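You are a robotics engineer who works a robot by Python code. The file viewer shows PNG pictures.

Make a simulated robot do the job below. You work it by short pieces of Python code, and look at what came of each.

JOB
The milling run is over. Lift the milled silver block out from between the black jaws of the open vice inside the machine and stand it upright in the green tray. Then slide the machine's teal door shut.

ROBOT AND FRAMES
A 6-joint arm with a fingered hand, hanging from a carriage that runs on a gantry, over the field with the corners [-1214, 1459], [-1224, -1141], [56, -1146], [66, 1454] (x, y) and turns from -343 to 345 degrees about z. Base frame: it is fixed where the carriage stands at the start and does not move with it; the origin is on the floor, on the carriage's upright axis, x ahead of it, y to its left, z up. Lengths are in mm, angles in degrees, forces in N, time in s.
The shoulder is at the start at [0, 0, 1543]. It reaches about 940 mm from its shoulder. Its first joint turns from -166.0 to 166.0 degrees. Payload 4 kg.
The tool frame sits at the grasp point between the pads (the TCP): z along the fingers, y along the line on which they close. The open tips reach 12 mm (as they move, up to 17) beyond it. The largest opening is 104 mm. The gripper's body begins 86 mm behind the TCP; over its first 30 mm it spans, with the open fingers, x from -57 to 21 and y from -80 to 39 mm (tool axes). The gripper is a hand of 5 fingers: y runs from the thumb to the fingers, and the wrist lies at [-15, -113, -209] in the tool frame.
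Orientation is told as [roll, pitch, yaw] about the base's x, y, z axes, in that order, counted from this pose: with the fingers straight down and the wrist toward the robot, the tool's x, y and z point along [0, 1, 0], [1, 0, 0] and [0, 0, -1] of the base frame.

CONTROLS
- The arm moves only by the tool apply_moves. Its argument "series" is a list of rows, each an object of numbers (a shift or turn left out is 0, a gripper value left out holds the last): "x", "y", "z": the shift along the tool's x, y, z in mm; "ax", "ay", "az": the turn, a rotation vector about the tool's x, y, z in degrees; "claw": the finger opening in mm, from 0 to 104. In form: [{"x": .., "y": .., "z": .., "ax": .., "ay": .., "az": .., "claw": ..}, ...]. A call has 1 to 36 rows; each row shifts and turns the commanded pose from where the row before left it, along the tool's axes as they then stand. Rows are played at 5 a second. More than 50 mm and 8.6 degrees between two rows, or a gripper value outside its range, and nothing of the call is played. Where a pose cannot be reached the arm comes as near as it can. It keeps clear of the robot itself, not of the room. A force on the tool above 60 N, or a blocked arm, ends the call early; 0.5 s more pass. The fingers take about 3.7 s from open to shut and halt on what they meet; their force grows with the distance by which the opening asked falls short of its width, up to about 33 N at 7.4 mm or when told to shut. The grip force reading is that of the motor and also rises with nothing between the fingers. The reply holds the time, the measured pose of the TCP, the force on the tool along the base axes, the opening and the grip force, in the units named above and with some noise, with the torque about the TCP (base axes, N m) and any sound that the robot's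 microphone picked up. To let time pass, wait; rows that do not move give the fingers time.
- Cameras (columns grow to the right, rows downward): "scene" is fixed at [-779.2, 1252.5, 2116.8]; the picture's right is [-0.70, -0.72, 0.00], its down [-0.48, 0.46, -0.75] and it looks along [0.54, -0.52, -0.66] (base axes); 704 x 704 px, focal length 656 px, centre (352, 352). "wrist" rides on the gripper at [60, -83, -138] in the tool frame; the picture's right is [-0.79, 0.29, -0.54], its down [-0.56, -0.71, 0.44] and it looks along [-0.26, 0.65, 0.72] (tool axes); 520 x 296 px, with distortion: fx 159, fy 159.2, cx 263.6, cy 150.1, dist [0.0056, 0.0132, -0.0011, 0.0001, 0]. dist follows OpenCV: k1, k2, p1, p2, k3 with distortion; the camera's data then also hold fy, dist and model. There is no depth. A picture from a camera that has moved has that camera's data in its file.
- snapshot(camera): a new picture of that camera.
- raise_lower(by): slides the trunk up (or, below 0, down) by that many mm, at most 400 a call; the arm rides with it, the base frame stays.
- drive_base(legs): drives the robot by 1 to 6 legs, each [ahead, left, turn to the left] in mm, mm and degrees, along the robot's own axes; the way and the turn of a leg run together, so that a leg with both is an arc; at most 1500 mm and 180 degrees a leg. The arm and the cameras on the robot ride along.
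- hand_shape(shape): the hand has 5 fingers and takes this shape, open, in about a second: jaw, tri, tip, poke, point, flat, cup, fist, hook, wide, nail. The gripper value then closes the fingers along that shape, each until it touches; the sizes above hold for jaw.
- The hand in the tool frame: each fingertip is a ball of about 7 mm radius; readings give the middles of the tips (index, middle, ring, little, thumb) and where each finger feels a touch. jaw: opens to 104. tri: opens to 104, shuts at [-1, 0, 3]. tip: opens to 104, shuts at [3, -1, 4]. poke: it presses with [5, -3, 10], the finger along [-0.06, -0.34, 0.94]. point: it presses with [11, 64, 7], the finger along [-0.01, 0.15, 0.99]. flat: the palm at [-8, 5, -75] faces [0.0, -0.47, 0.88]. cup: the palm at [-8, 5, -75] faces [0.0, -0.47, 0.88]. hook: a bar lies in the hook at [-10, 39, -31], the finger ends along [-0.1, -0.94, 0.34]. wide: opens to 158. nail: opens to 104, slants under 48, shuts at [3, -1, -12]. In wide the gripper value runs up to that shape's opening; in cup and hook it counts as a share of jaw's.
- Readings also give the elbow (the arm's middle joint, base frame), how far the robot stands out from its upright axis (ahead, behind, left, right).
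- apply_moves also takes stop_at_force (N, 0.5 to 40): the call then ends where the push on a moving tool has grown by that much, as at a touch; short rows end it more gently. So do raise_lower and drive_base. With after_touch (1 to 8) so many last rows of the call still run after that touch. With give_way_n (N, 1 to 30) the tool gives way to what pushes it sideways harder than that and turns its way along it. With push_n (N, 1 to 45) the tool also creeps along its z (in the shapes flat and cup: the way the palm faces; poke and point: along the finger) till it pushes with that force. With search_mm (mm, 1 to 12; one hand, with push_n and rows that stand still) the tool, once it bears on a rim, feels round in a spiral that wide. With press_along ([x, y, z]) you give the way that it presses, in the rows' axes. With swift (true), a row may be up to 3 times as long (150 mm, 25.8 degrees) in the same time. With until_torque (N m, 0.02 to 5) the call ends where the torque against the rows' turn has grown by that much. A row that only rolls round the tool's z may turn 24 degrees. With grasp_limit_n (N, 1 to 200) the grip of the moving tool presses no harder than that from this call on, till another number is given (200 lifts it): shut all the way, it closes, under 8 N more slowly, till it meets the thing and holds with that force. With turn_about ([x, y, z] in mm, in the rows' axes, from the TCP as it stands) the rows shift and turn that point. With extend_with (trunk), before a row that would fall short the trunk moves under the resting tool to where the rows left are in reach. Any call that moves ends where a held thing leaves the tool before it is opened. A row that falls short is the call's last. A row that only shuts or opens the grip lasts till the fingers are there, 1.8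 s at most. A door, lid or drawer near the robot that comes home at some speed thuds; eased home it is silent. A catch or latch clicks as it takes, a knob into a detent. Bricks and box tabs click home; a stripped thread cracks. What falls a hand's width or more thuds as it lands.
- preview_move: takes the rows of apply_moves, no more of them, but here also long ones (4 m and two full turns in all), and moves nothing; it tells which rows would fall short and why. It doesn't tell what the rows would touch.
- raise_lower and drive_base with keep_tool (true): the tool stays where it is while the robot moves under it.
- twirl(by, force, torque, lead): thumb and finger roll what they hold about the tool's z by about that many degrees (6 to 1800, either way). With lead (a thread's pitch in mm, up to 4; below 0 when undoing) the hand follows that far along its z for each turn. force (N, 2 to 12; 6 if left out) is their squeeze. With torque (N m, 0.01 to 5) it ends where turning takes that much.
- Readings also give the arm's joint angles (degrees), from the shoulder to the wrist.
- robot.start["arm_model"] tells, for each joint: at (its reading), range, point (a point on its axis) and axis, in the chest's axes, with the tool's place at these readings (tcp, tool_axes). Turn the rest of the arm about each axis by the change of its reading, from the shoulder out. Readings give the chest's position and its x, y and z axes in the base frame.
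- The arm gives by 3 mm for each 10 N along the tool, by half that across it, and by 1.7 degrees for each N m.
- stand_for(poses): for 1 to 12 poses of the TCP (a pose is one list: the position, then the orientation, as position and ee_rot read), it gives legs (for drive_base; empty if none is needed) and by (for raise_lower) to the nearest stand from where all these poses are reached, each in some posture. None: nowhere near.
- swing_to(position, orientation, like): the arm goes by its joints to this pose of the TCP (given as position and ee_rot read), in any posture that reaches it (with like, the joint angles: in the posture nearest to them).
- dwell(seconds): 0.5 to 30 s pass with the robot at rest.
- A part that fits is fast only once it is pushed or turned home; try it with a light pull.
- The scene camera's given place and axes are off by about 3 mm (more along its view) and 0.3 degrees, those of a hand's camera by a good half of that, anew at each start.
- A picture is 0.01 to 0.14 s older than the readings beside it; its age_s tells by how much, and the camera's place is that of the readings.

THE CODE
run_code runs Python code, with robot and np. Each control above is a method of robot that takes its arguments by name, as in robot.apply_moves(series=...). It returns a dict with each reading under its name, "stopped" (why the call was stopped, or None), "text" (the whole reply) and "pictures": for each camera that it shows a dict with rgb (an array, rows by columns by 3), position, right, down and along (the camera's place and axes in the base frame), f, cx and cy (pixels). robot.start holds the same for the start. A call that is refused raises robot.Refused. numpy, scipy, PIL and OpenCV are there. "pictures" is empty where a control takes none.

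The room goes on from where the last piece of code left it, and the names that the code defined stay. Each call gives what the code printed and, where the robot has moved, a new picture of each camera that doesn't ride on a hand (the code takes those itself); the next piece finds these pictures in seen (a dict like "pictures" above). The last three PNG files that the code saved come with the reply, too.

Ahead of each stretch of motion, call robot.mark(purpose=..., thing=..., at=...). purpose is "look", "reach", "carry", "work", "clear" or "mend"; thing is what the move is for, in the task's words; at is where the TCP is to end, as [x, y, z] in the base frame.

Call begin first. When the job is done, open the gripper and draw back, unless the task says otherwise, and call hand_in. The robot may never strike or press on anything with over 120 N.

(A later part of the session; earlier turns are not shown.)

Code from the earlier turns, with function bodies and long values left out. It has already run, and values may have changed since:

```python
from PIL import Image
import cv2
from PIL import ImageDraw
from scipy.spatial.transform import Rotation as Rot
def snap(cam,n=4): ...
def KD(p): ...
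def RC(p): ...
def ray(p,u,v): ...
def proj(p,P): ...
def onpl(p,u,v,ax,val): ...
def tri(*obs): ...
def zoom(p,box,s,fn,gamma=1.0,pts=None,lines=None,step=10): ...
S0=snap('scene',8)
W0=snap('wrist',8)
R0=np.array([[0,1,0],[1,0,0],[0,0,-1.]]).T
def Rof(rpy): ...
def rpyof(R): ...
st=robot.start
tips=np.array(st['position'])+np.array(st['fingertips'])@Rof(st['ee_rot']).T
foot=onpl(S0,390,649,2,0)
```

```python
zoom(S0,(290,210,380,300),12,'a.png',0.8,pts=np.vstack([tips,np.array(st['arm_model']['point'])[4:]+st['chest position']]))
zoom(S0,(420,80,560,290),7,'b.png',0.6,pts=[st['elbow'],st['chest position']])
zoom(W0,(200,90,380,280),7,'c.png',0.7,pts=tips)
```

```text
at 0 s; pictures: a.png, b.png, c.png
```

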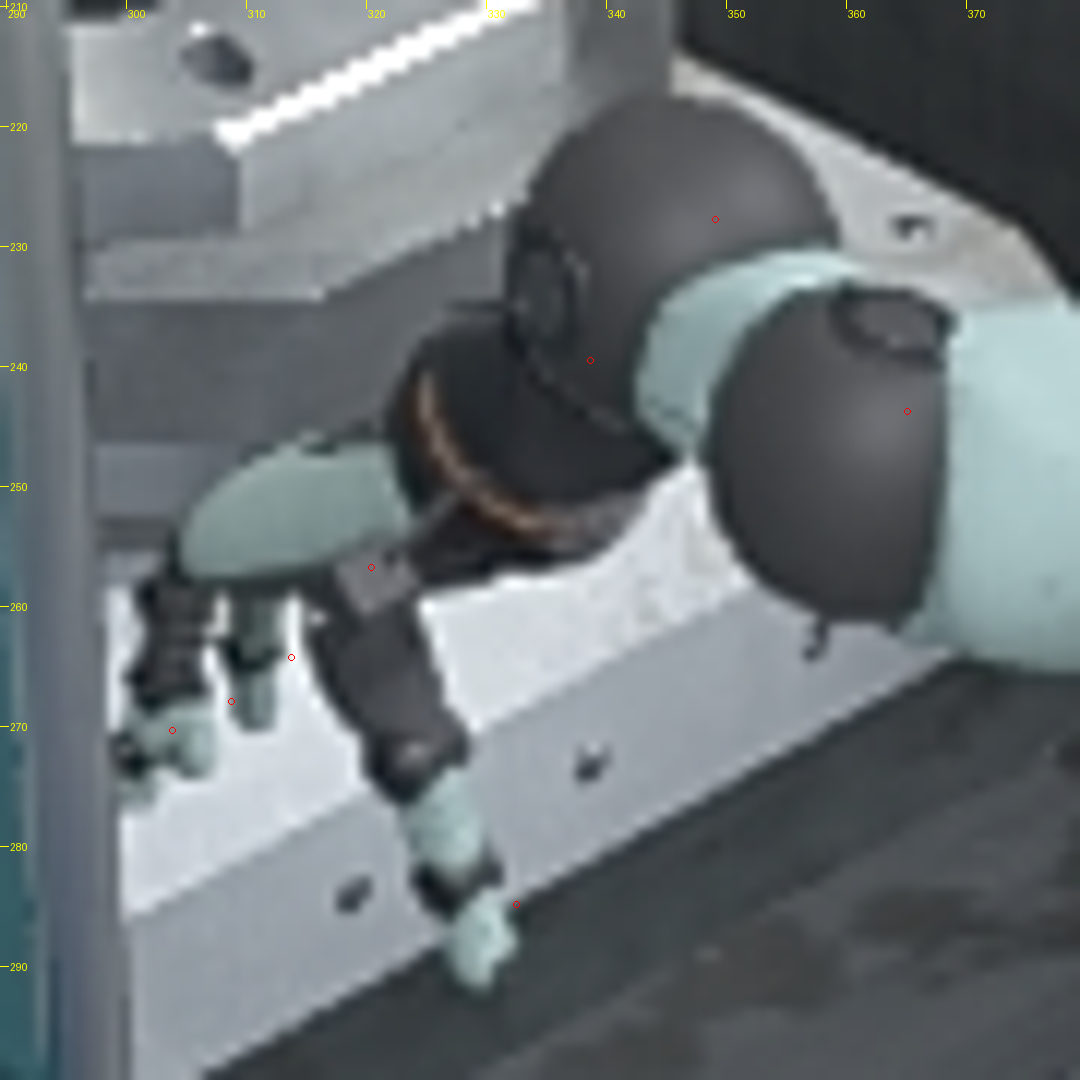

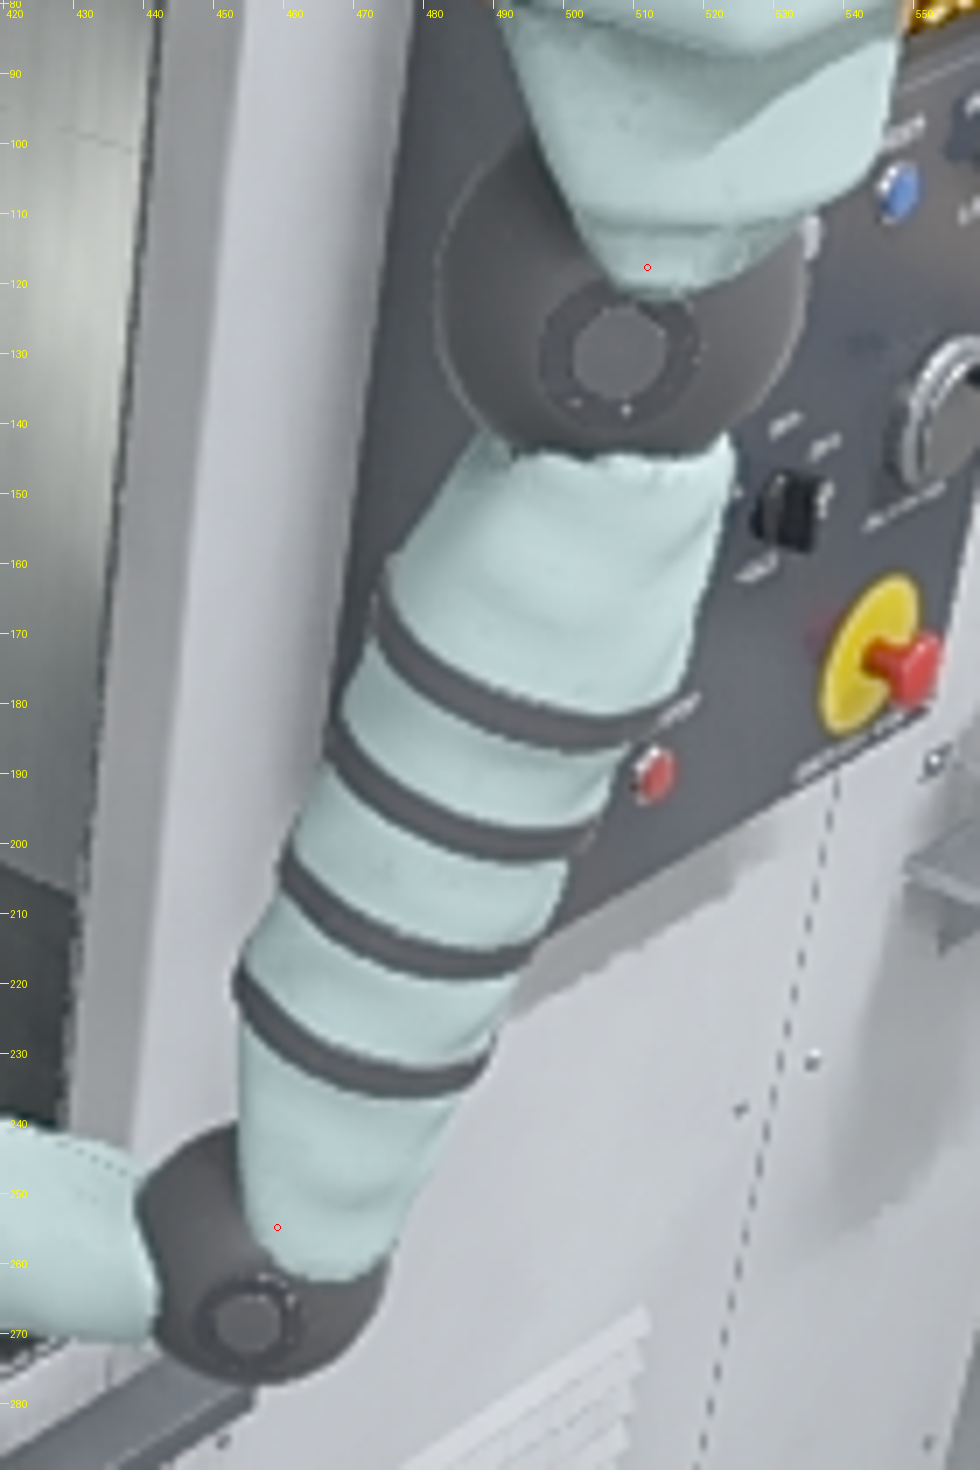

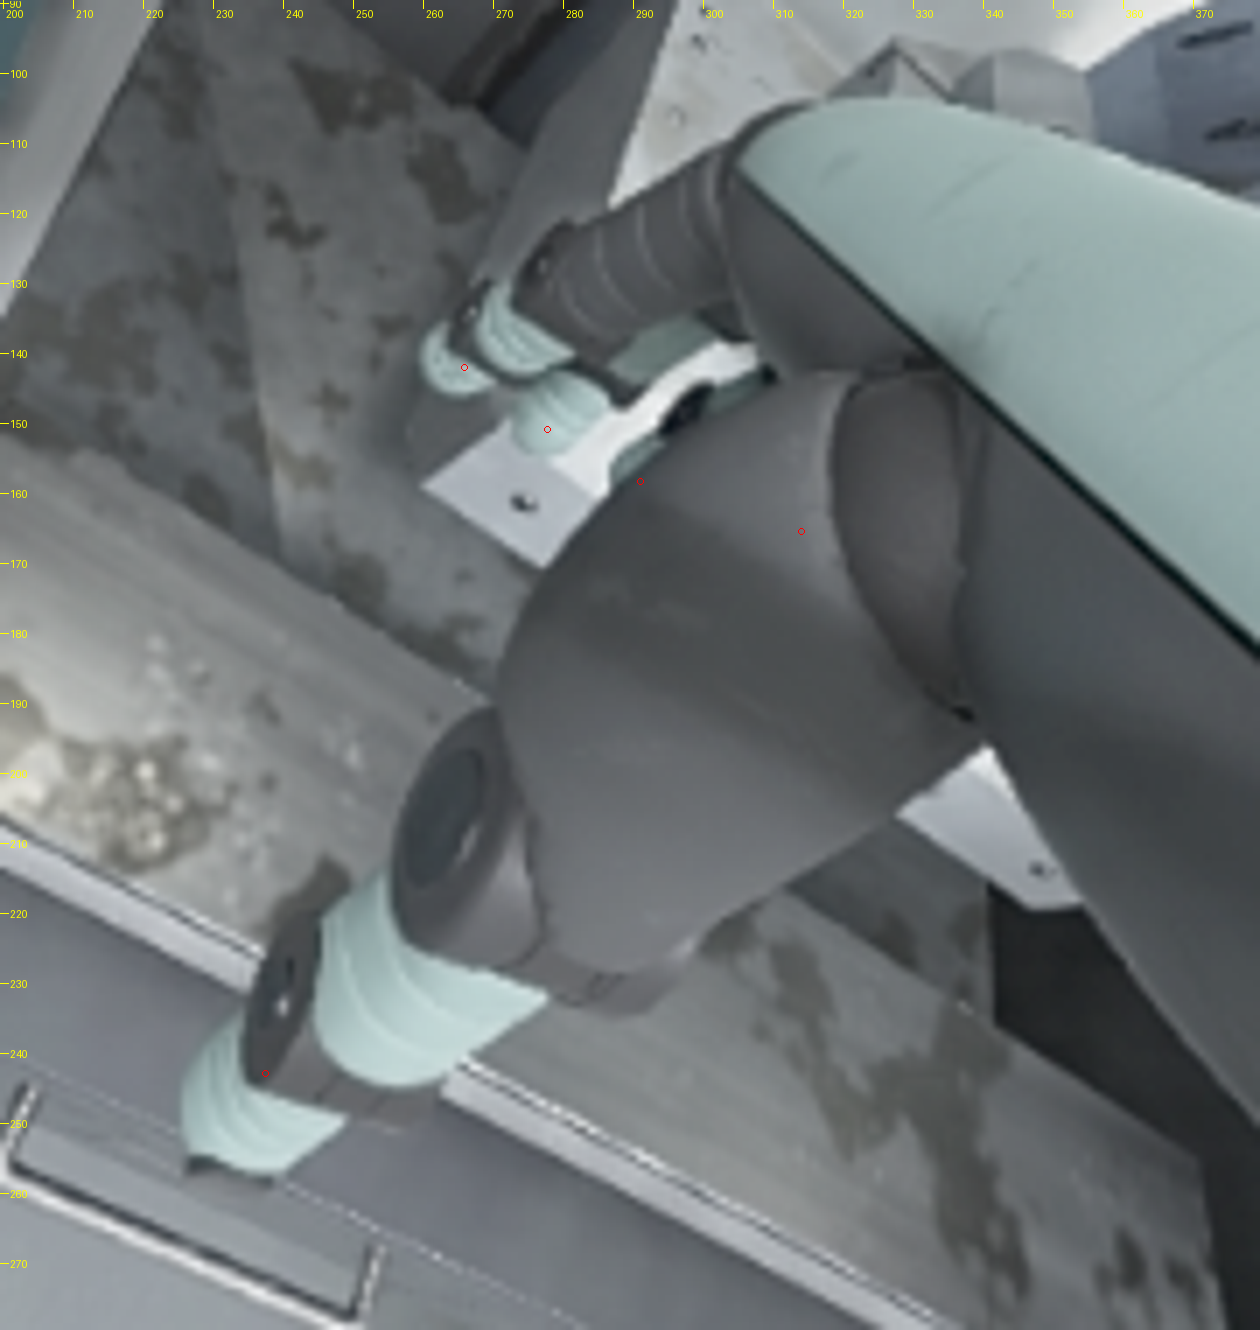

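```python
from scipy.optimize import least_squares
P3=np.array([tips[4],np.array(st['arm_model']['point'][5])+st['chest position'],st['elbow'],[0,0,1542],tips[0],tips[1],tips[2]])
U=np.array([[329.5,289],[345.5,231.3],[456,258.8],[508,121.5],[300.7,274.5],[305.6,272],[310.6,268.3]])
def corr(p,rv):
    q=dict(p);M=RC(p)@Rot.from_rotvec(rv).as_matrix()
    q['right'],q['down'],q['along']=M.T; return q
r=least_squares(lambda x:np.r_[(proj(corr(S0,x),P3)-U).ravel(),x*100],np.zeros(3)); RVS=r.x;print(np.degrees(RVS),r.fun)
S=corr(S0,RVS)
def scene(n=6): return corr(snap('scene',n),RVS)
print('screwL',tri((S,300,173.5),(W0,412.3,102.3)))
print('screwR',tri((S,314,167.6),(W0,425.8,117)))
print('block top front left',tri((S,293.5,145.5),(W0,455,73)))
print('block top front right',tri((S,303.7,141.5),(W0,467,87)))
print('drawer handle L',tri((S,357.5,410),(W0,199.5,256.5)))
print('drawer handle R',tri((S,403,378),(W0,250,279)))
print('door bottom corner',tri((S,304.5,372),(W0,150.5,212.5)))
print('handle lower root',tri((S,285,300),(W0,63,84)))
foot=onpl(S,390,649,2,0); print('foot',foot)
for z in (800,850,900):
    print(z,[onpl(S,*q,2,z)[:2] for q in [(425,471),(277,361),(23,516),(156,700)]])
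    print('  tray',[onpl(S,*q,2,z+22)[:2] for q in [(203,479),(259,523),(149,627),(90,570)]])
    b=onpl(S,196,523,2,z+3); t=onpl(S,192.5,506.5,0,b[0]); print('  block',b,t,[onpl(S,*q,2,t[2])[:2] for q in [(186,502),(202,487.3),(208,491.3)]])
print('handle',[onpl(S,*q,1,345) for q in [(275,189),(290,197),(297,306),(285,300)]])
print('rail',[onpl(S,*q,2,665) for q in [(300,376),(455,279)]])
```

```text
[0.33 0.26 0.1 ] [-0.07 -0.29  0.47  0.42 -0.21 -0.12 -0.36  0.23  0.11 -0.17  0.08 -0.15  0.1  -0.07  0.58  0.45  0.18]
screwL (array([ 864.51, -111.86, 1078.97]), array([0.03, 0.03]))
screwR (array([ 864.23, -177.5 , 1079.13]), array([0.2, 0.2]))
block top front left (array([ 904.94, -123.06, 1164.43]), array([0.15, 0.15]))
block top front right (array([ 902.55, -171.89, 1165.01]), array([3.04, 3.04]))
drawer handle L (array([408.76,  52.48, 351.97]), array([0.54, 0.54]))
drawer handle R (array([ 407.12, -194.83,  350.74]), array([2.39, 2.39]))
door bottom corner (array([428.57, 276.71, 677.7 ]), array([0.49, 0.49]))
handle lower root (array([ 424.47,  336.54, 1001.45]), array([2.95, 2.95]))
foot [-182.22  488.41    0.  ]
800 [array([-162.8 ,  384.84]), array([419.63, 386.25]), array([ 416.23, 1166.8 ]), array([-162.93, 1164.85])]
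  tray [array([192.09, 807.04]), array([ -3.52, 787.89]), array([ -41.64, 1100.86]), array([ 159.29, 1124.28])]
  block [111.16 886.38 803.  ] [111.16 884.3  865.69] [array([131.98, 887.9 ]), array([140.83, 837.73]), array([121.51, 834.38])]
850 [array([-186.21,  417.78]), array([374.11, 419.14]), array([ 370.83, 1170.05]), array([-186.33, 1168.18])]
  tray [array([154.58, 824.24]), array([-33.47, 805.83]), array([ -70.12, 1106.72]), array([ 123.05, 1129.23])]
  block [ 77.27 900.31 853.  ] [ 77.27 898.32 913.31] [array([ 97.31, 901.78]), array([105.82, 853.52]), array([ 87.23, 850.29])]
900 [array([-209.61,  450.73]), array([328.59, 452.03]), array([ 325.44, 1173.31]), array([-209.73, 1171.51])]
  tray [array([117.08, 841.44]), array([-63.43, 823.77]), array([ -98.6 , 1112.58]), array([  86.81, 1134.18])]
  block [ 43.39 914.24 903.  ] [ 43.39 912.33 960.92] [array([ 62.63, 915.65]), array([ 70.8, 869.3]), array([ 52.95, 866.2 ])]
handle [array([ 413.87,  345.  , 1350.52]), array([ 356.8 ,  345.  , 1350.34]), array([ 358.  ,  345.  , 1018.15]), array([ 410.03,  345.  , 1011.07])]
rail [array([434.76, 290.7 , 665.  ]), array([ 427.94, -494.01,  665.  ])]
at 0 s; pictures: none, as the robot has not moved
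```

```python
am=st['arm_model']; AT=np.array(am['at']);PT=np.array(am['point']);AX=np.array(am['axis']);RG=np.array(am['range'])
TA=np.array(am['tool_axes']).T
J=[0,1,3,4,5,6]
def fk(q,chest=(0,0,1542),hd=0):
    R=Rot.from_euler('z',hd,degrees=True).as_matrix();t=np.array(chest,float);pts=[]
    for i in range(7):
        pts.append(R@PT[i]+t)
        if i==2: continue
        Ri=Rot.from_rotvec(AX[i]/np.linalg.norm(AX[i])*np.radians(q[i]-AT[i])).as_matrix()
        t=t+R@(PT[i]-Ri@PT[i]);R=R@Ri
    return R@np.array(am['tcp'])+t,R@TA,np.array(pts)
def ik(P,R,chest,q0=None,hd=0):
    q0=AT.copy() if q0 is None else np.array(q0,float)
    def f(x):
        q=np.zeros(7);q[J]=x;p,r,_=fk(q,chest,hd)
        return np.r_[p-P,300*Rot.from_matrix(r@R.T).as_rotvec()]
    r=least_squares(f,np.clip(q0[J],RG[J,0]+.01,RG[J,1]-.01),bounds=(RG[J,0],RG[J,1]),max_nfev=60)
    q=np.zeros(7);q[J]=r.x;return q,np.linalg.norm(r.fun)
def RB(phi,yaw=0):
    p=np.radians(phi); M=np.array([[np.cos(p),0,np.sin(p)],[0,-1,0],[np.sin(p),0,-np.cos(p)]]).T
    return Rot.from_euler('z',yaw,degrees=True).as_matrix()@M
print('jaw top',onpl(W0,424.5,90,0,904),onpl(S,294.5,162,0,904))
for phi in (55,60,65,70,75):
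    for cy in (-100,-30,0,50,120,200):
        out=[]
        for cz in (1542,1440,1340,1260):
            q,e=ik(np.array([912,-146,1150]),RB(phi),(57,cy,cz),[0,60,0,40,-20,-30,70]); out.append((round(e,1),int(q[3])))
        print(phi,cy,out,q.round())
    print(phi,robot.stand_for(poses=[[912,-146,1150,*rpyof(RB(phi))],[912,-146,1190,*rpyof(RB(phi))]])['text'])
```

```text
jaw top [ 904.   -123.27 1109.54] [ 904.   -122.58 1104.75]
55 -100 [(np.float64(46.0), 10), (np.float64(19.2), 9), (np.float64(5.9), 8), (np.float64(4.3), 7)] [-11.  87.   0.   7.  55. -29.  64.]
55 -30 [(np.float64(40.5), 11), (np.float64(12.6), 10), (np.float64(0.0), 17), (np.float64(0.0), 20)] [ -5.  81.   0.  20.  53. -34.  57.]
55 0 [(np.float64(40.0), 11), (np.float64(11.5), 10), (np.float64(0.0), 20), (np.float64(0.0), 22)] [ -2.  80.   0.  23.  51. -36.  56.]
55 50 [(np.float64(41.7), 11), (np.float64(12.5), 10), (np.float64(0.0), 20), (np.float64(0.0), 23)] [  2.  79.   0.  23.  46. -37.  57.]
55 120 [(np.float64(50.0), 11), (np.float64(19.8), 11), (np.float64(3.7), 10), (np.float64(0.8), 9)] [  9.  85.   0.  10.  35. -31.  64.]
55 200 [(np.float64(67.9), 12), (np.float64(37.1), 11), (np.float64(20.1), 11), (np.float64(16.2), 10)] [ 17.  85.   0.  11.  26. -31.  65.]
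55 legs: None
by: None
60 -100 [(np.float64(44.4), 11), (np.float64(15.2), 10), (np.float64(0.0), 14), (np.float64(0.0), 22)] [-11.  79.   0.  22.  57. -30.  61.]
60 -30 [(np.float64(38.8), 11), (np.float64(8.3), 10), (np.float64(0.0), 29), (np.float64(0.0), 32)] [ -5.  74.   0.  32.  53. -34.  56.]
60 0 [(np.float64(38.2), 11), (np.float64(7.2), 11), (np.float64(0.0), 30), (np.float64(0.0), 33)] [ -2.  74.   0.  34.  51. -35.  56.]
60 50 [(np.float64(40.0), 11), (np.float64(8.2), 11), (np.float64(0.0), 30), (np.float64(0.0), 34)] [  2.  73.   0.  34.  45. -36.  57.]
60 120 [(np.float64(48.3), 12), (np.float64(15.6), 11), (np.float64(0.0), 22), (np.float64(0.0), 28)] [  9.  76.   0.  29.  37. -35.  62.]
60 200 [(np.float64(66.2), 12), (np.float64(33.2), 11), (np.float64(13.7), 11), (np.float64(7.9), 11)] [ 17.  83.   0.  11.  25. -27.  69.]
60 legs: [[57.0, 1.2, 0.0]]
by: -300.0
65 -100 [(np.float64(44.6), 11), (np.float64(13.1), 11), (np.float64(0.0), 26), (np.float64(0.0), 31)] [-12.  73.   0.  32.  57. -29.  61.]
65 -30 [(np.float64(38.9), 12), (np.float64(6.1), 11), (np.float64(0.0), 34), (np.float64(0.0), 39)] [ -5.  70.   0.  39.  52. -32.  59.]
65 0 [(np.float64(38.4), 12), (np.float64(4.9), 11), (np.float64(0.0), 36), (np.float64(0.0), 40)] [ -2.  69.   0.  40.  49. -33.  59.]
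65 50 [(np.float64(40.0), 12), (np.float64(5.8), 11), (np.float64(0.0), 35), (np.float64(0.0), 40)] [  2.  69.   0.  40.  44. -35.  60.]
65 120 [(np.float64(48.3), 12), (np.float64(13.3), 11), (np.float64(0.0), 29), (np.float64(0.0), 35)] [  9.  71.   0.  36.  35. -34.  64.]
65 200 [(np.float64(66.3), 12), (np.float64(31.1), 12), (np.float64(9.0), 11), (np.float64(1.3), 11)] [ 17.  82.   0.  12.  23. -23.  73.]
65 legs: [[57.0, 1.2, 0.0]]
by: -300.0
70 -100 [(np.float64(46.6), 12), (np.float64(12.9), 11), (np.float64(0.0), 30), (np.float64(0.0), 37)] [-12.  69.   0.  38.  55. -26.  64.]
70 -30 [(np.float64(40.9), 12), (np.float64(5.8), 12), (np.float64(0.0), 38), (np.float64(0.0), 43)] [ -5.  66.   0.  44.  50. -29.  62.]
70 0 [(np.float64(40.3), 12), (np.float64(4.7), 12), (np.float64(0.0), 39), (np.float64(0.0), 44)] [ -2.  66.   0.  45.  47. -31.  62.]
70 50 [(np.float64(42.0), 12), (np.float64(5.5), 12), (np.float64(0.0), 38), (np.float64(0.0), 44)] [  3.  65.   0.  45.  42. -32.  64.]
70 120 [(np.float64(50.1), 12), (np.float64(13.0), 12), (np.float64(0.0), 32), (np.float64(0.0), 40)] [  9.  67.   0.  40.  33. -31.  68.]
70 200 [(np.float64(68.0), 12), (np.float64(30.9), 12), (np.float64(6.3), 12), (np.float64(0.0), 23)] [ 17.  75.   0.  24.  23. -24.  74.]
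70 legs: [[57.0, 1.2, 0.0]]
by: -300.0
75 -100 [(np.float64(50.3), 12), (np.float64(14.6), 12), (np.float64(0.0), 32), (np.float64(0.0), 40)] [-11.  66.   0.  41.  53. -22.  67.]
75 -30 [(np.float64(44.7), 12), (np.float64(7.6), 12), (np.float64(0.0), 39), (np.float64(0.0), 46)] [ -5.  63.   0.  46.  48. -26.  66.]
75 0 [(np.float64(44.1), 12), (np.float64(6.4), 12), (np.float64(0.0), 40), (np.float64(0.0), 47)] [ -2.  63.   0.  47.  45. -27.  67.]
75 50 [(np.float64(45.7), 12), (np.float64(7.3), 12), (np.float64(0.0), 39), (np.float64(0.0), 47)] [  3.  63.   0.  47.  39. -28.  68.]
75 120 [(np.float64(53.7), 12), (np.float64(14.7), 12), (np.float64(0.0), 34), (np.float64(0.0), 42)] [ 10.  65.   0.  43.  31. -27.  72.]
75 200 [(np.float64(71.3), 12), (np.float64(32.5), 12), (np.float64(5.6), 12), (np.float64(0.0), 27)] [ 17.  71.   0.  28.  22. -20.  77.]
75 legs: [[57.0, 1.2, 0.0]]
by: -300.0
at 0 s; pictures: scene
```

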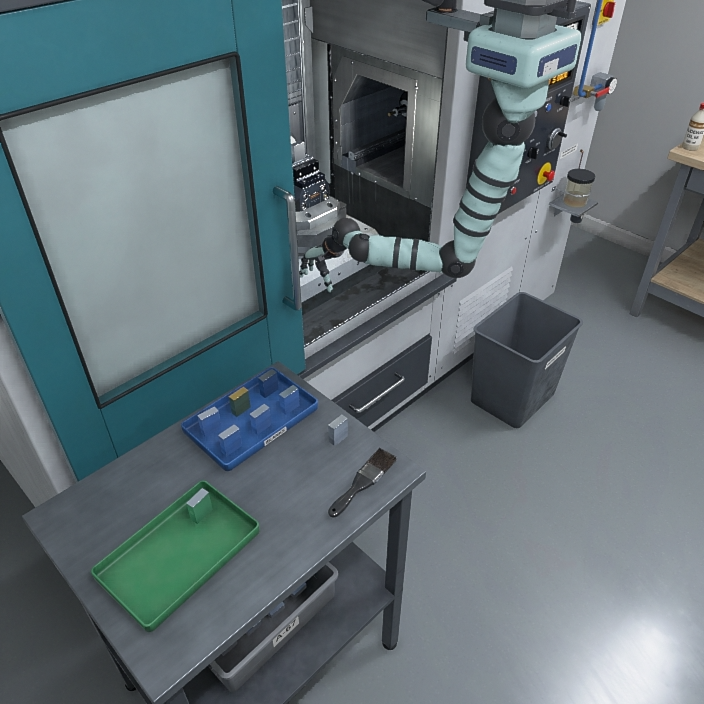

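```python
from scipy.spatial.transform import Slerp
from scipy.interpolate import PchipInterpolator
def now(n=3):
    rs=[robot.snapshot(camera='wrist') for i in range(n)]
    if 'position' not in rs[0]: return np.array(last['position']),Rof(last['ee_rot'])
    return np.mean([r['position'] for r in rs],0),Rot.from_matrix([Rof(r['ee_rot']) for r in rs]).mean().as_matrix()
last=st
def torows(P,R,poses,claws=None):
    rows=[]
    for i,(p,r) in enumerate(poses):
        d=R.T@(p-P);a=Rot.from_matrix(R.T@r).as_rotvec(degrees=True)
        row=dict(zip(('x','y','z','ax','ay','az'),map(float,np.r_[d,a])))
        if claws is not None and claws[i] is not None: row['claw']=float(claws[i])
        rows.append(row);P,R=p,r
    return rows
def path(P,R,wps,v=38,w=7,nmin=3):
    Ps=np.array([P]+[np.array(a,float) for a,b in wps]);Rs=[R]
    for a,b in wps: Rs.append(Rs[-1] if b is None else b)
    Rs=Rot.from_matrix(Rs)
    c=np.r_[0,np.cumsum([max(np.linalg.norm(Ps[i+1]-Ps[i])/v,np.degrees((Rs[i].inv()*Rs[i+1]).magnitude())/w,1e-3) for i in range(len(wps))])]
    n=max(nmin,int(np.ceil(c[-1]))+2)
    sp=np.minimum(np.minimum(np.arange(1,n+1),np.arange(n,0,-1))/3,1); s=np.minimum(np.cumsum(sp)/sp.sum()*c[-1],c[-1])
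    return list(zip(PchipInterpolator(c,Ps)(s),Slerp(c,Rs)(s).as_matrix()))
def show(r):
    global last
    last=r; print(r['text'],'\nstopped:',r['stopped'])
def trace(poses,chest,q=None,every=2,hd=0):
    q=last['joint angles'] if q is None else q
    for i,(p,r) in enumerate(poses):
        q,e=ik(p,r,chest,q,hd);pts=fk(q,chest,hd)[2]
        if i%every==0 or i==len(poses)-1: print(i,'tcp',p.round(),'q',q[J].round(),'e%.1f'%e,'el',pts[3].round(),'j5',pts[4].round(),'wr',pts[5].round(),'cam',(p+r@[60,-83,-138]).round())
    return q
print(robot.snapshot(camera='wrist').keys())
P,R=now()
ps=path(P,R,[((620,-146,1190),RB(65))])
trace(ps,(0,0,1542))
rows=torows(P,R,ps)
print(robot.preview_move(series=rows)['text'])
```

```text
dict_keys(['stopped', 'text', 'taken', 'pictures'])
0 tcp [458. 181. 985.] q [-35.   5.  96.  46. -60. -11.] e0.0 el [  59.   41. 1171.] j5 [ 264.  182. 1181.] wr [ 340.  166. 1192.] cam [ 374.  242. 1122.]
2 tcp [ 475.  147. 1007.] q [-30.   2. 101.  42. -57.  -3.] e0.0 el [  46.   26. 1168.] j5 [ 262.  149. 1187.] wr [ 336.  132. 1200.] cam [ 387.  207. 1142.]
4 tcp [ 496.  105. 1033.] q [-24.   0. 105.  39. -53.   7.] e0.0 el [  35.   16. 1166.] j5 [ 261.  116. 1193.] wr [ 335.   95. 1208.] cam [ 404.  166. 1165.]
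6 tcp [ 516.   63. 1059.] q [-19.  -1. 107.  37. -49.  16.] e0.0 el [  31.   10. 1166.] j5 [ 264.   90. 1198.] wr [ 336.   65. 1215.] cam [ 421.  126. 1187.]
8 tcp [ 537.   21. 1085.] q [-14.  -0. 108.  37. -45.  25.] e0.0 el [  35.    9. 1166.] j5 [ 273.   70. 1203.] wr [ 342.   39. 1222.] cam [ 438.   87. 1210.]
10 tcp [ 558.  -21. 1111.] q [-11.   2. 107.  39. -42.  34.] e0.0 el [  47.    9. 1167.] j5 [ 288.   55. 1210.] wr [ 354.   18. 1229.] cam [ 457.   49. 1232.]
12 tcp [ 579.  -62. 1138.] q [ -8.   5. 105.  42. -39.  41.] e0.0 el [  68.   10. 1171.] j5 [ 310.   44. 1218.] wr [ 371.   -0. 1238.] cam [ 477.   11. 1255.]
14 tcp [ 599. -104. 1164.] q [ -6.   9. 102.  47. -37.  49.] e0.0 el [  98.   10. 1177.] j5 [ 339.   35. 1230.] wr [ 395.  -17. 1250.] cam [ 498.  -26. 1279.]
16 tcp [ 617. -139. 1186.] q [ -4.  14.  98.  51. -35.  55.] e0.0 el [ 128.   10. 1187.] j5 [ 369.   28. 1244.] wr [ 419.  -30. 1262.] cam [ 517.  -57. 1299.]
17 tcp [ 620. -146. 1190.] q [ -4.  15.  97.  52. -35.  56.] e0.0 el [ 134.    9. 1189.] j5 [ 375.   26. 1247.] wr [ 424.  -33. 1265.] cam [ 520.  -63. 1303.]
every row is in reach
fingertips at the last pose, as now bent (base frame): [[628.0, -204.0, 1199.0], [620.0, -205.0, 1179.0], [607.0, -205.0, 1162.0], [581.0, -201.0, 1148.0], [622.0, -87.0, 1189.0]]
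at 0 s; pictures: scene
```

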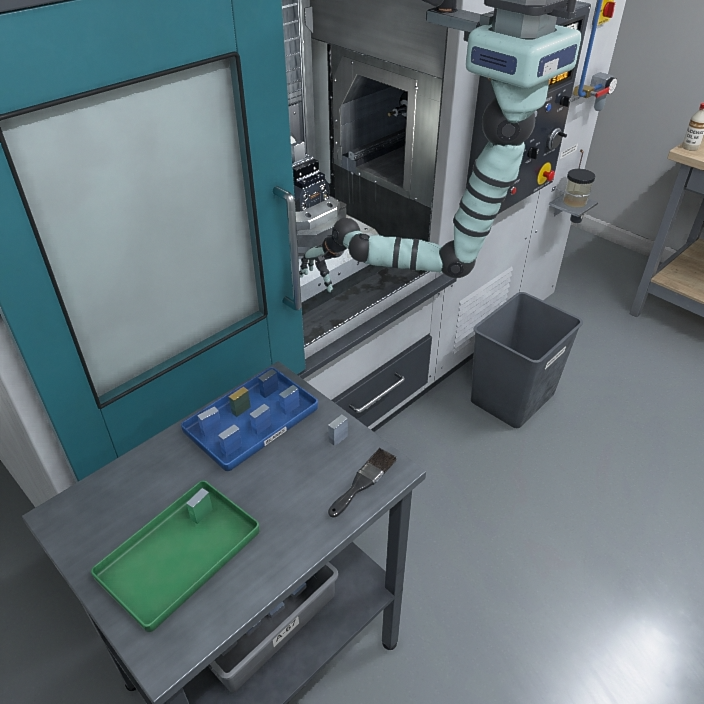

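```python
def now(): return np.array(last['position'],float),Rof(last['ee_rot'])
robot.mark(purpose='reach',thing='milled silver block',at=[911,-146,1150])
show(robot.hand_shape(shape='tri'))
show(robot.apply_moves(series=rows))
W1=snap('wrist',6)
zoom(W1,(0,0,520,296),3,'a.png',0.9,step=20,pts=[[904.5,-123,1165],[904,-172,1165],[864.5,-111.9,1079],[864.2,-177.5,1079]])
```

```text
time: 0.9
position: [454.2, 188.4, 980.3]
ee_rot: [-0.1, 0.0, 0.0]
ft_force: [-0.4, 0.2, -0.2]
torque: [-0.01, -0.01, -0.03]
width: 103.8
grasp_force: 0.1
shape: tri
fingertips: [[10.8, 57.8, 2.4], [-10.2, 59.3, 4.1], [-26.9, -7.1, -50.0], [-42.0, -11.2, -55.4], [-0.1, -58.3, 2.0]]
joint angles: [-35.5, 5.9, 0.0, 94.5, 46.0, -61.0, -12.5]
elbow: [62.2, 43.3, 1172.9]
trunk travel left (down, up): [-493.0, 105.0]
robot x, y, heading: [0.5, 0.9, 0.1]
stands out: [530.0, 99.0, 267.0, 99.0]
chest position: [-1.1, -0.2, 1541.8]
chest axes: [[1.0, 0.0, 0.0], [0.0, 1.0, 0.0], [0.0, 0.0, 1.0]] 
stopped: None
time: 5.0
position: [619.5, -147.1, 1189.7]
ee_rot: [64.9, -0.1, -90.0]
ft_force: [-0.1, -0.5, -0.5]
torque: [0.0, -0.07, 0.0]
width: 103.8
grasp_force: 0.1
shape: tri
fingertips: [[10.8, 57.8, 2.4], [-10.2, 59.3, 4.1], [-25.6, -7.0, -55.4], [-42.0, -9.6, -62.4], [-0.1, -60.3, 1.8]]
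joint angles: [-3.9, 15.2, 0.0, 96.9, 52.2, -34.7, 55.9]
elbow: [133.8, 10.6, 1191.1]
joints allow a turn about the tool's z of: [40.0, -170.0]
trunk travel left (down, up): [-493.0, 105.0]
robot x, y, heading: [0.5, 0.9, 0.1]
stands out: [638.0, 94.0, 101.0, 223.0]
chest position: [-1.2, -0.2, 1541.8]
chest axes: [[1.0, 0.0, -0.0001], [0.0, 1.0, -0.0001], [0.0001, 0.0001, 1.0]] 
stopped: None
at 5 s; pictures: scene, a.png
```

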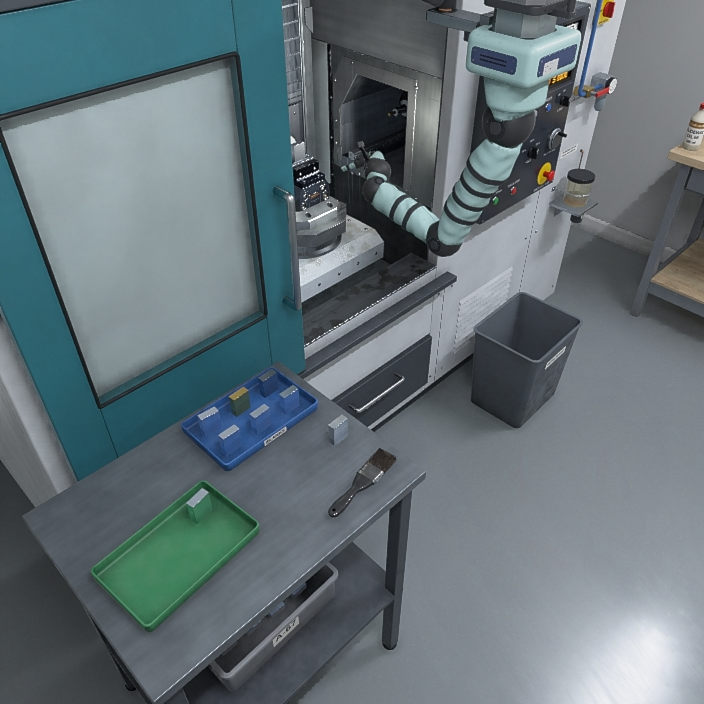

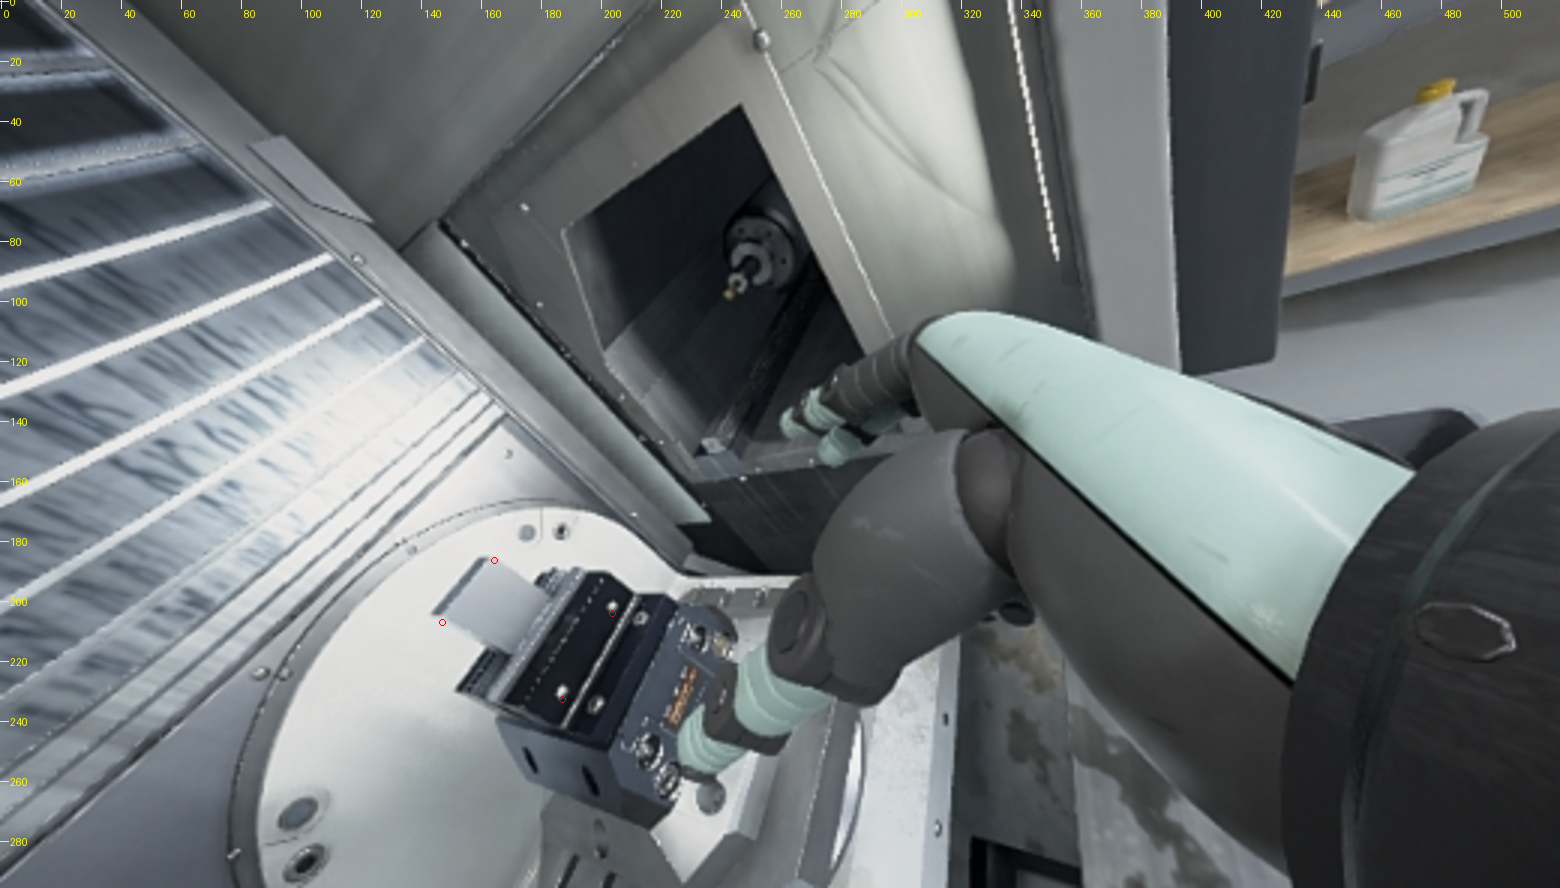

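```python
for y in (-50,0,50): print([onpl(S,*q,1,y) for q in [(426,10),(426,19),(470,30)]])
zoom(W1,(130,165,240,260),12,'a.png',0.9)
zoom(scene(),(400,0,620,150),6,'b.png',0.7)
print('screwL',tri((S,300,173.5),(W0,412.3,102.3),(W1,187,230.3)))
print('screwR',tri((S,314,167.6),(W0,425.8,117),(W1,203.7,201.7)))
```

```text
[array([ 297.76,  -50.  , 1708.21]), array([ 295.86,  -50.  , 1689.18]), array([ 165.98,  -50.  , 1690.16])]
[array([ 256.42,    0.  , 1723.89]), array([ 254.59,    0.  , 1705.6 ]), array([ 129.69,    0.  , 1706.54])]
[array([ 215.08,   50.  , 1739.58]), array([ 213.32,   50.  , 1722.02]), array([  93.41,   50.  , 1722.92])]
screwL (array([ 869.62, -115.99, 1077.75]), array([1.77, 0.85, 1.12]))
screwR (array([ 869.93, -182.82, 1077.7 ]), array([2.11, 0.96, 1.35]))
at 5 s; pictures: a.png, b.png
```

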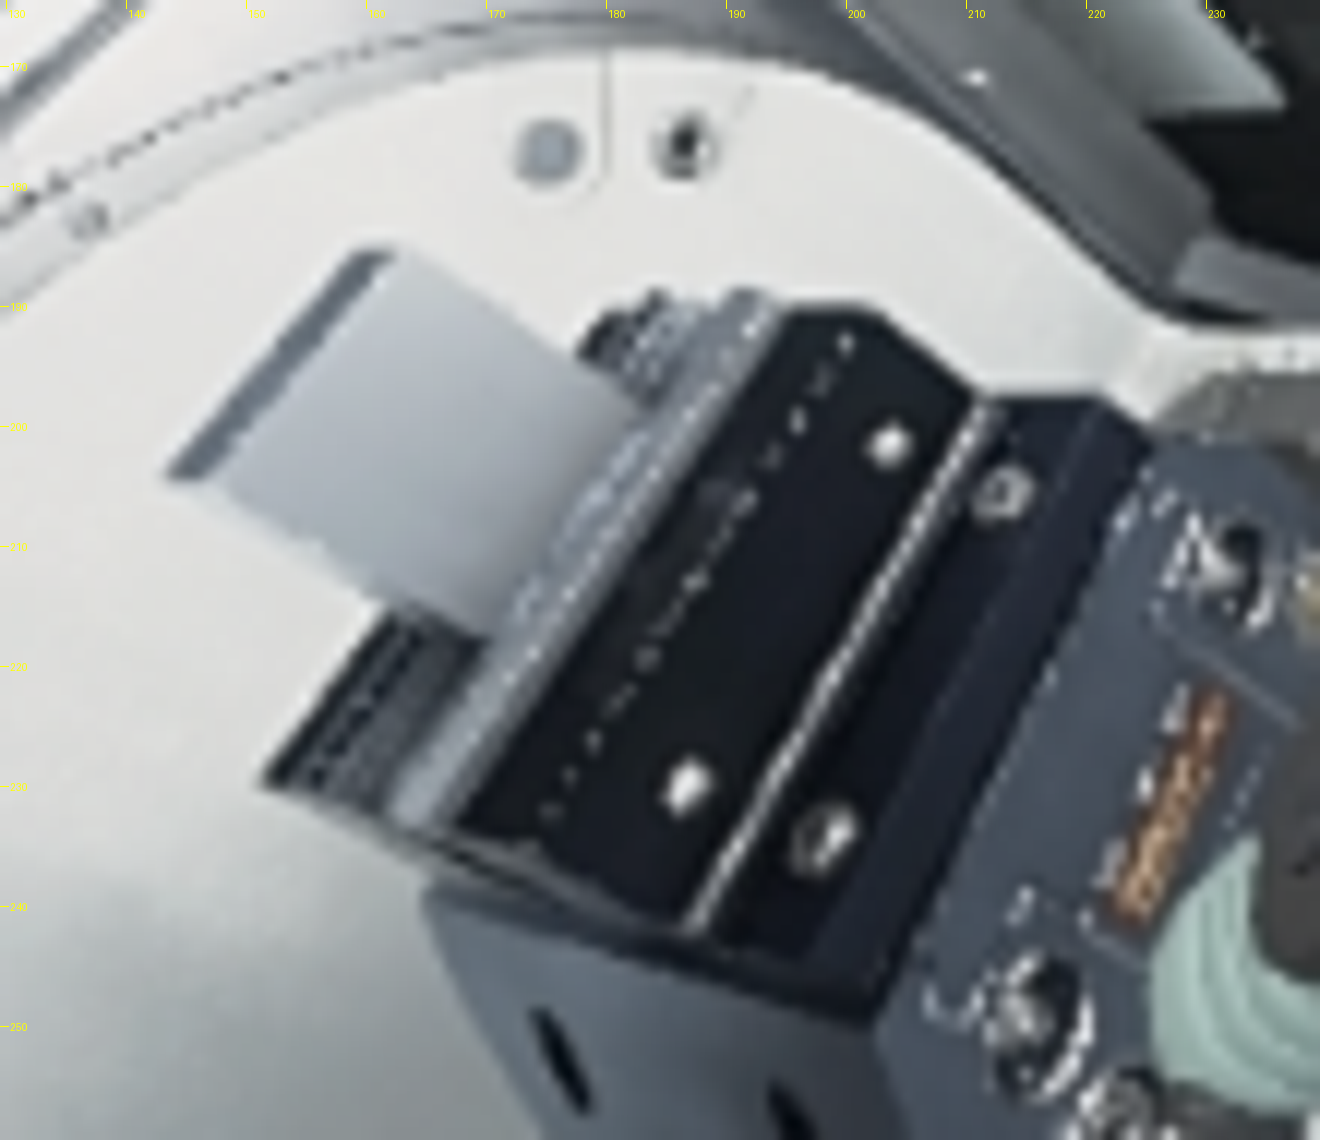

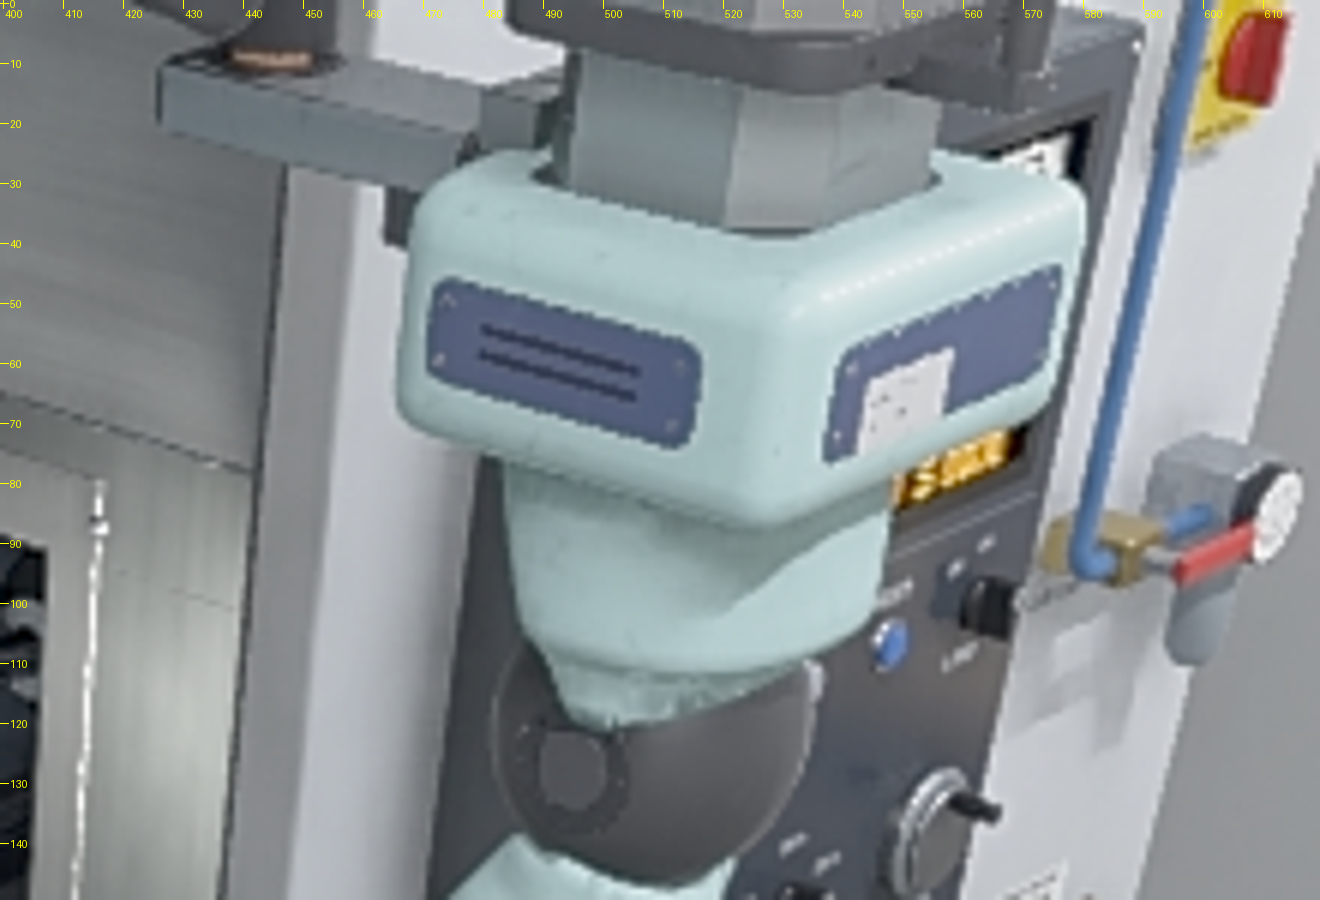

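```python
robot.mark(purpose='reach',thing='milled silver block',at=[916,-151,1150])
show(robot.drive_base(legs=[[58,0,0]]))
show(robot.raise_lower(by=-280,keep_tool=True))
W2=snap('wrist',6)
zoom(W2,(0,0,520,296),3,'a.png',0.9,step=20)
zoom(W2,(135,165,255,270),11,'b.png',0.9)
```

```text
time: 6.2
position: [677.1, -145.9, 1191.1]
ee_rot: [64.9, -0.1, -90.0]
ft_force: [0.1, 0.0, -0.1]
torque: [0.01, 0.01, 0.03]
width: 103.8
grasp_force: 0.1
shape: tri
fingertips: [[10.8, 57.8, 2.4], [-10.2, 59.3, 4.1], [-25.6, -7.0, -55.4], [-42.0, -9.6, -62.4], [-0.1, -60.3, 1.8]]
joint angles: [-4.0, 15.2, 0.0, 96.8, 52.5, -34.6, 55.8]
elbow: [192.0, 7.9, 1189.9]
trunk travel left (down, up): [-493.0, 105.0]
robot x, y, heading: [53.3, 2.6, 0.2]
stands out: [638.0, 94.0, 101.0, 223.0]
chest position: [57.3, 0.3, 1543.0]
chest axes: [[1.0, 0.0017, -0.0001], [-0.0017, 1.0, 0.0], [0.0001, 0.0, 1.0]] 
stopped: None
time: 9.1
position: [676.5, -145.2, 1191.7]
ee_rot: [65.0, -0.1, -90.0]
ft_force: [-0.4, -0.2, 0.9]
torque: [0.02, 0.03, -0.02]
width: 103.8
grasp_force: 0.0
shape: tri
fingertips: [[10.8, 57.8, 2.4], [-10.2, 59.3, 4.1], [-25.6, -7.0, -55.4], [-42.0, -9.6, -62.4], [-0.1, -60.3, 1.8]]
joint angles: [-6.0, 32.2, 0.0, 110.8, 79.5, -46.6, 17.8]
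elbow: [285.4, 24.0, 1082.4]
out of reach, approached as far as the arm can: row 1
trunk travel left (down, up): [-328.0, 270.0]
robot x, y, heading: [53.5, 2.6, 0.2]
stands out: [638.0, 94.0, 101.0, 222.0]
chest position: [56.7, 0.1, 1378.8]
chest axes: [[1.0, 0.0017, 0.0], [-0.0017, 1.0, 0.0], [0.0, 0.0, 1.0]] 
stopped: None
at 9 s; pictures: scene, a.png, b.png
```

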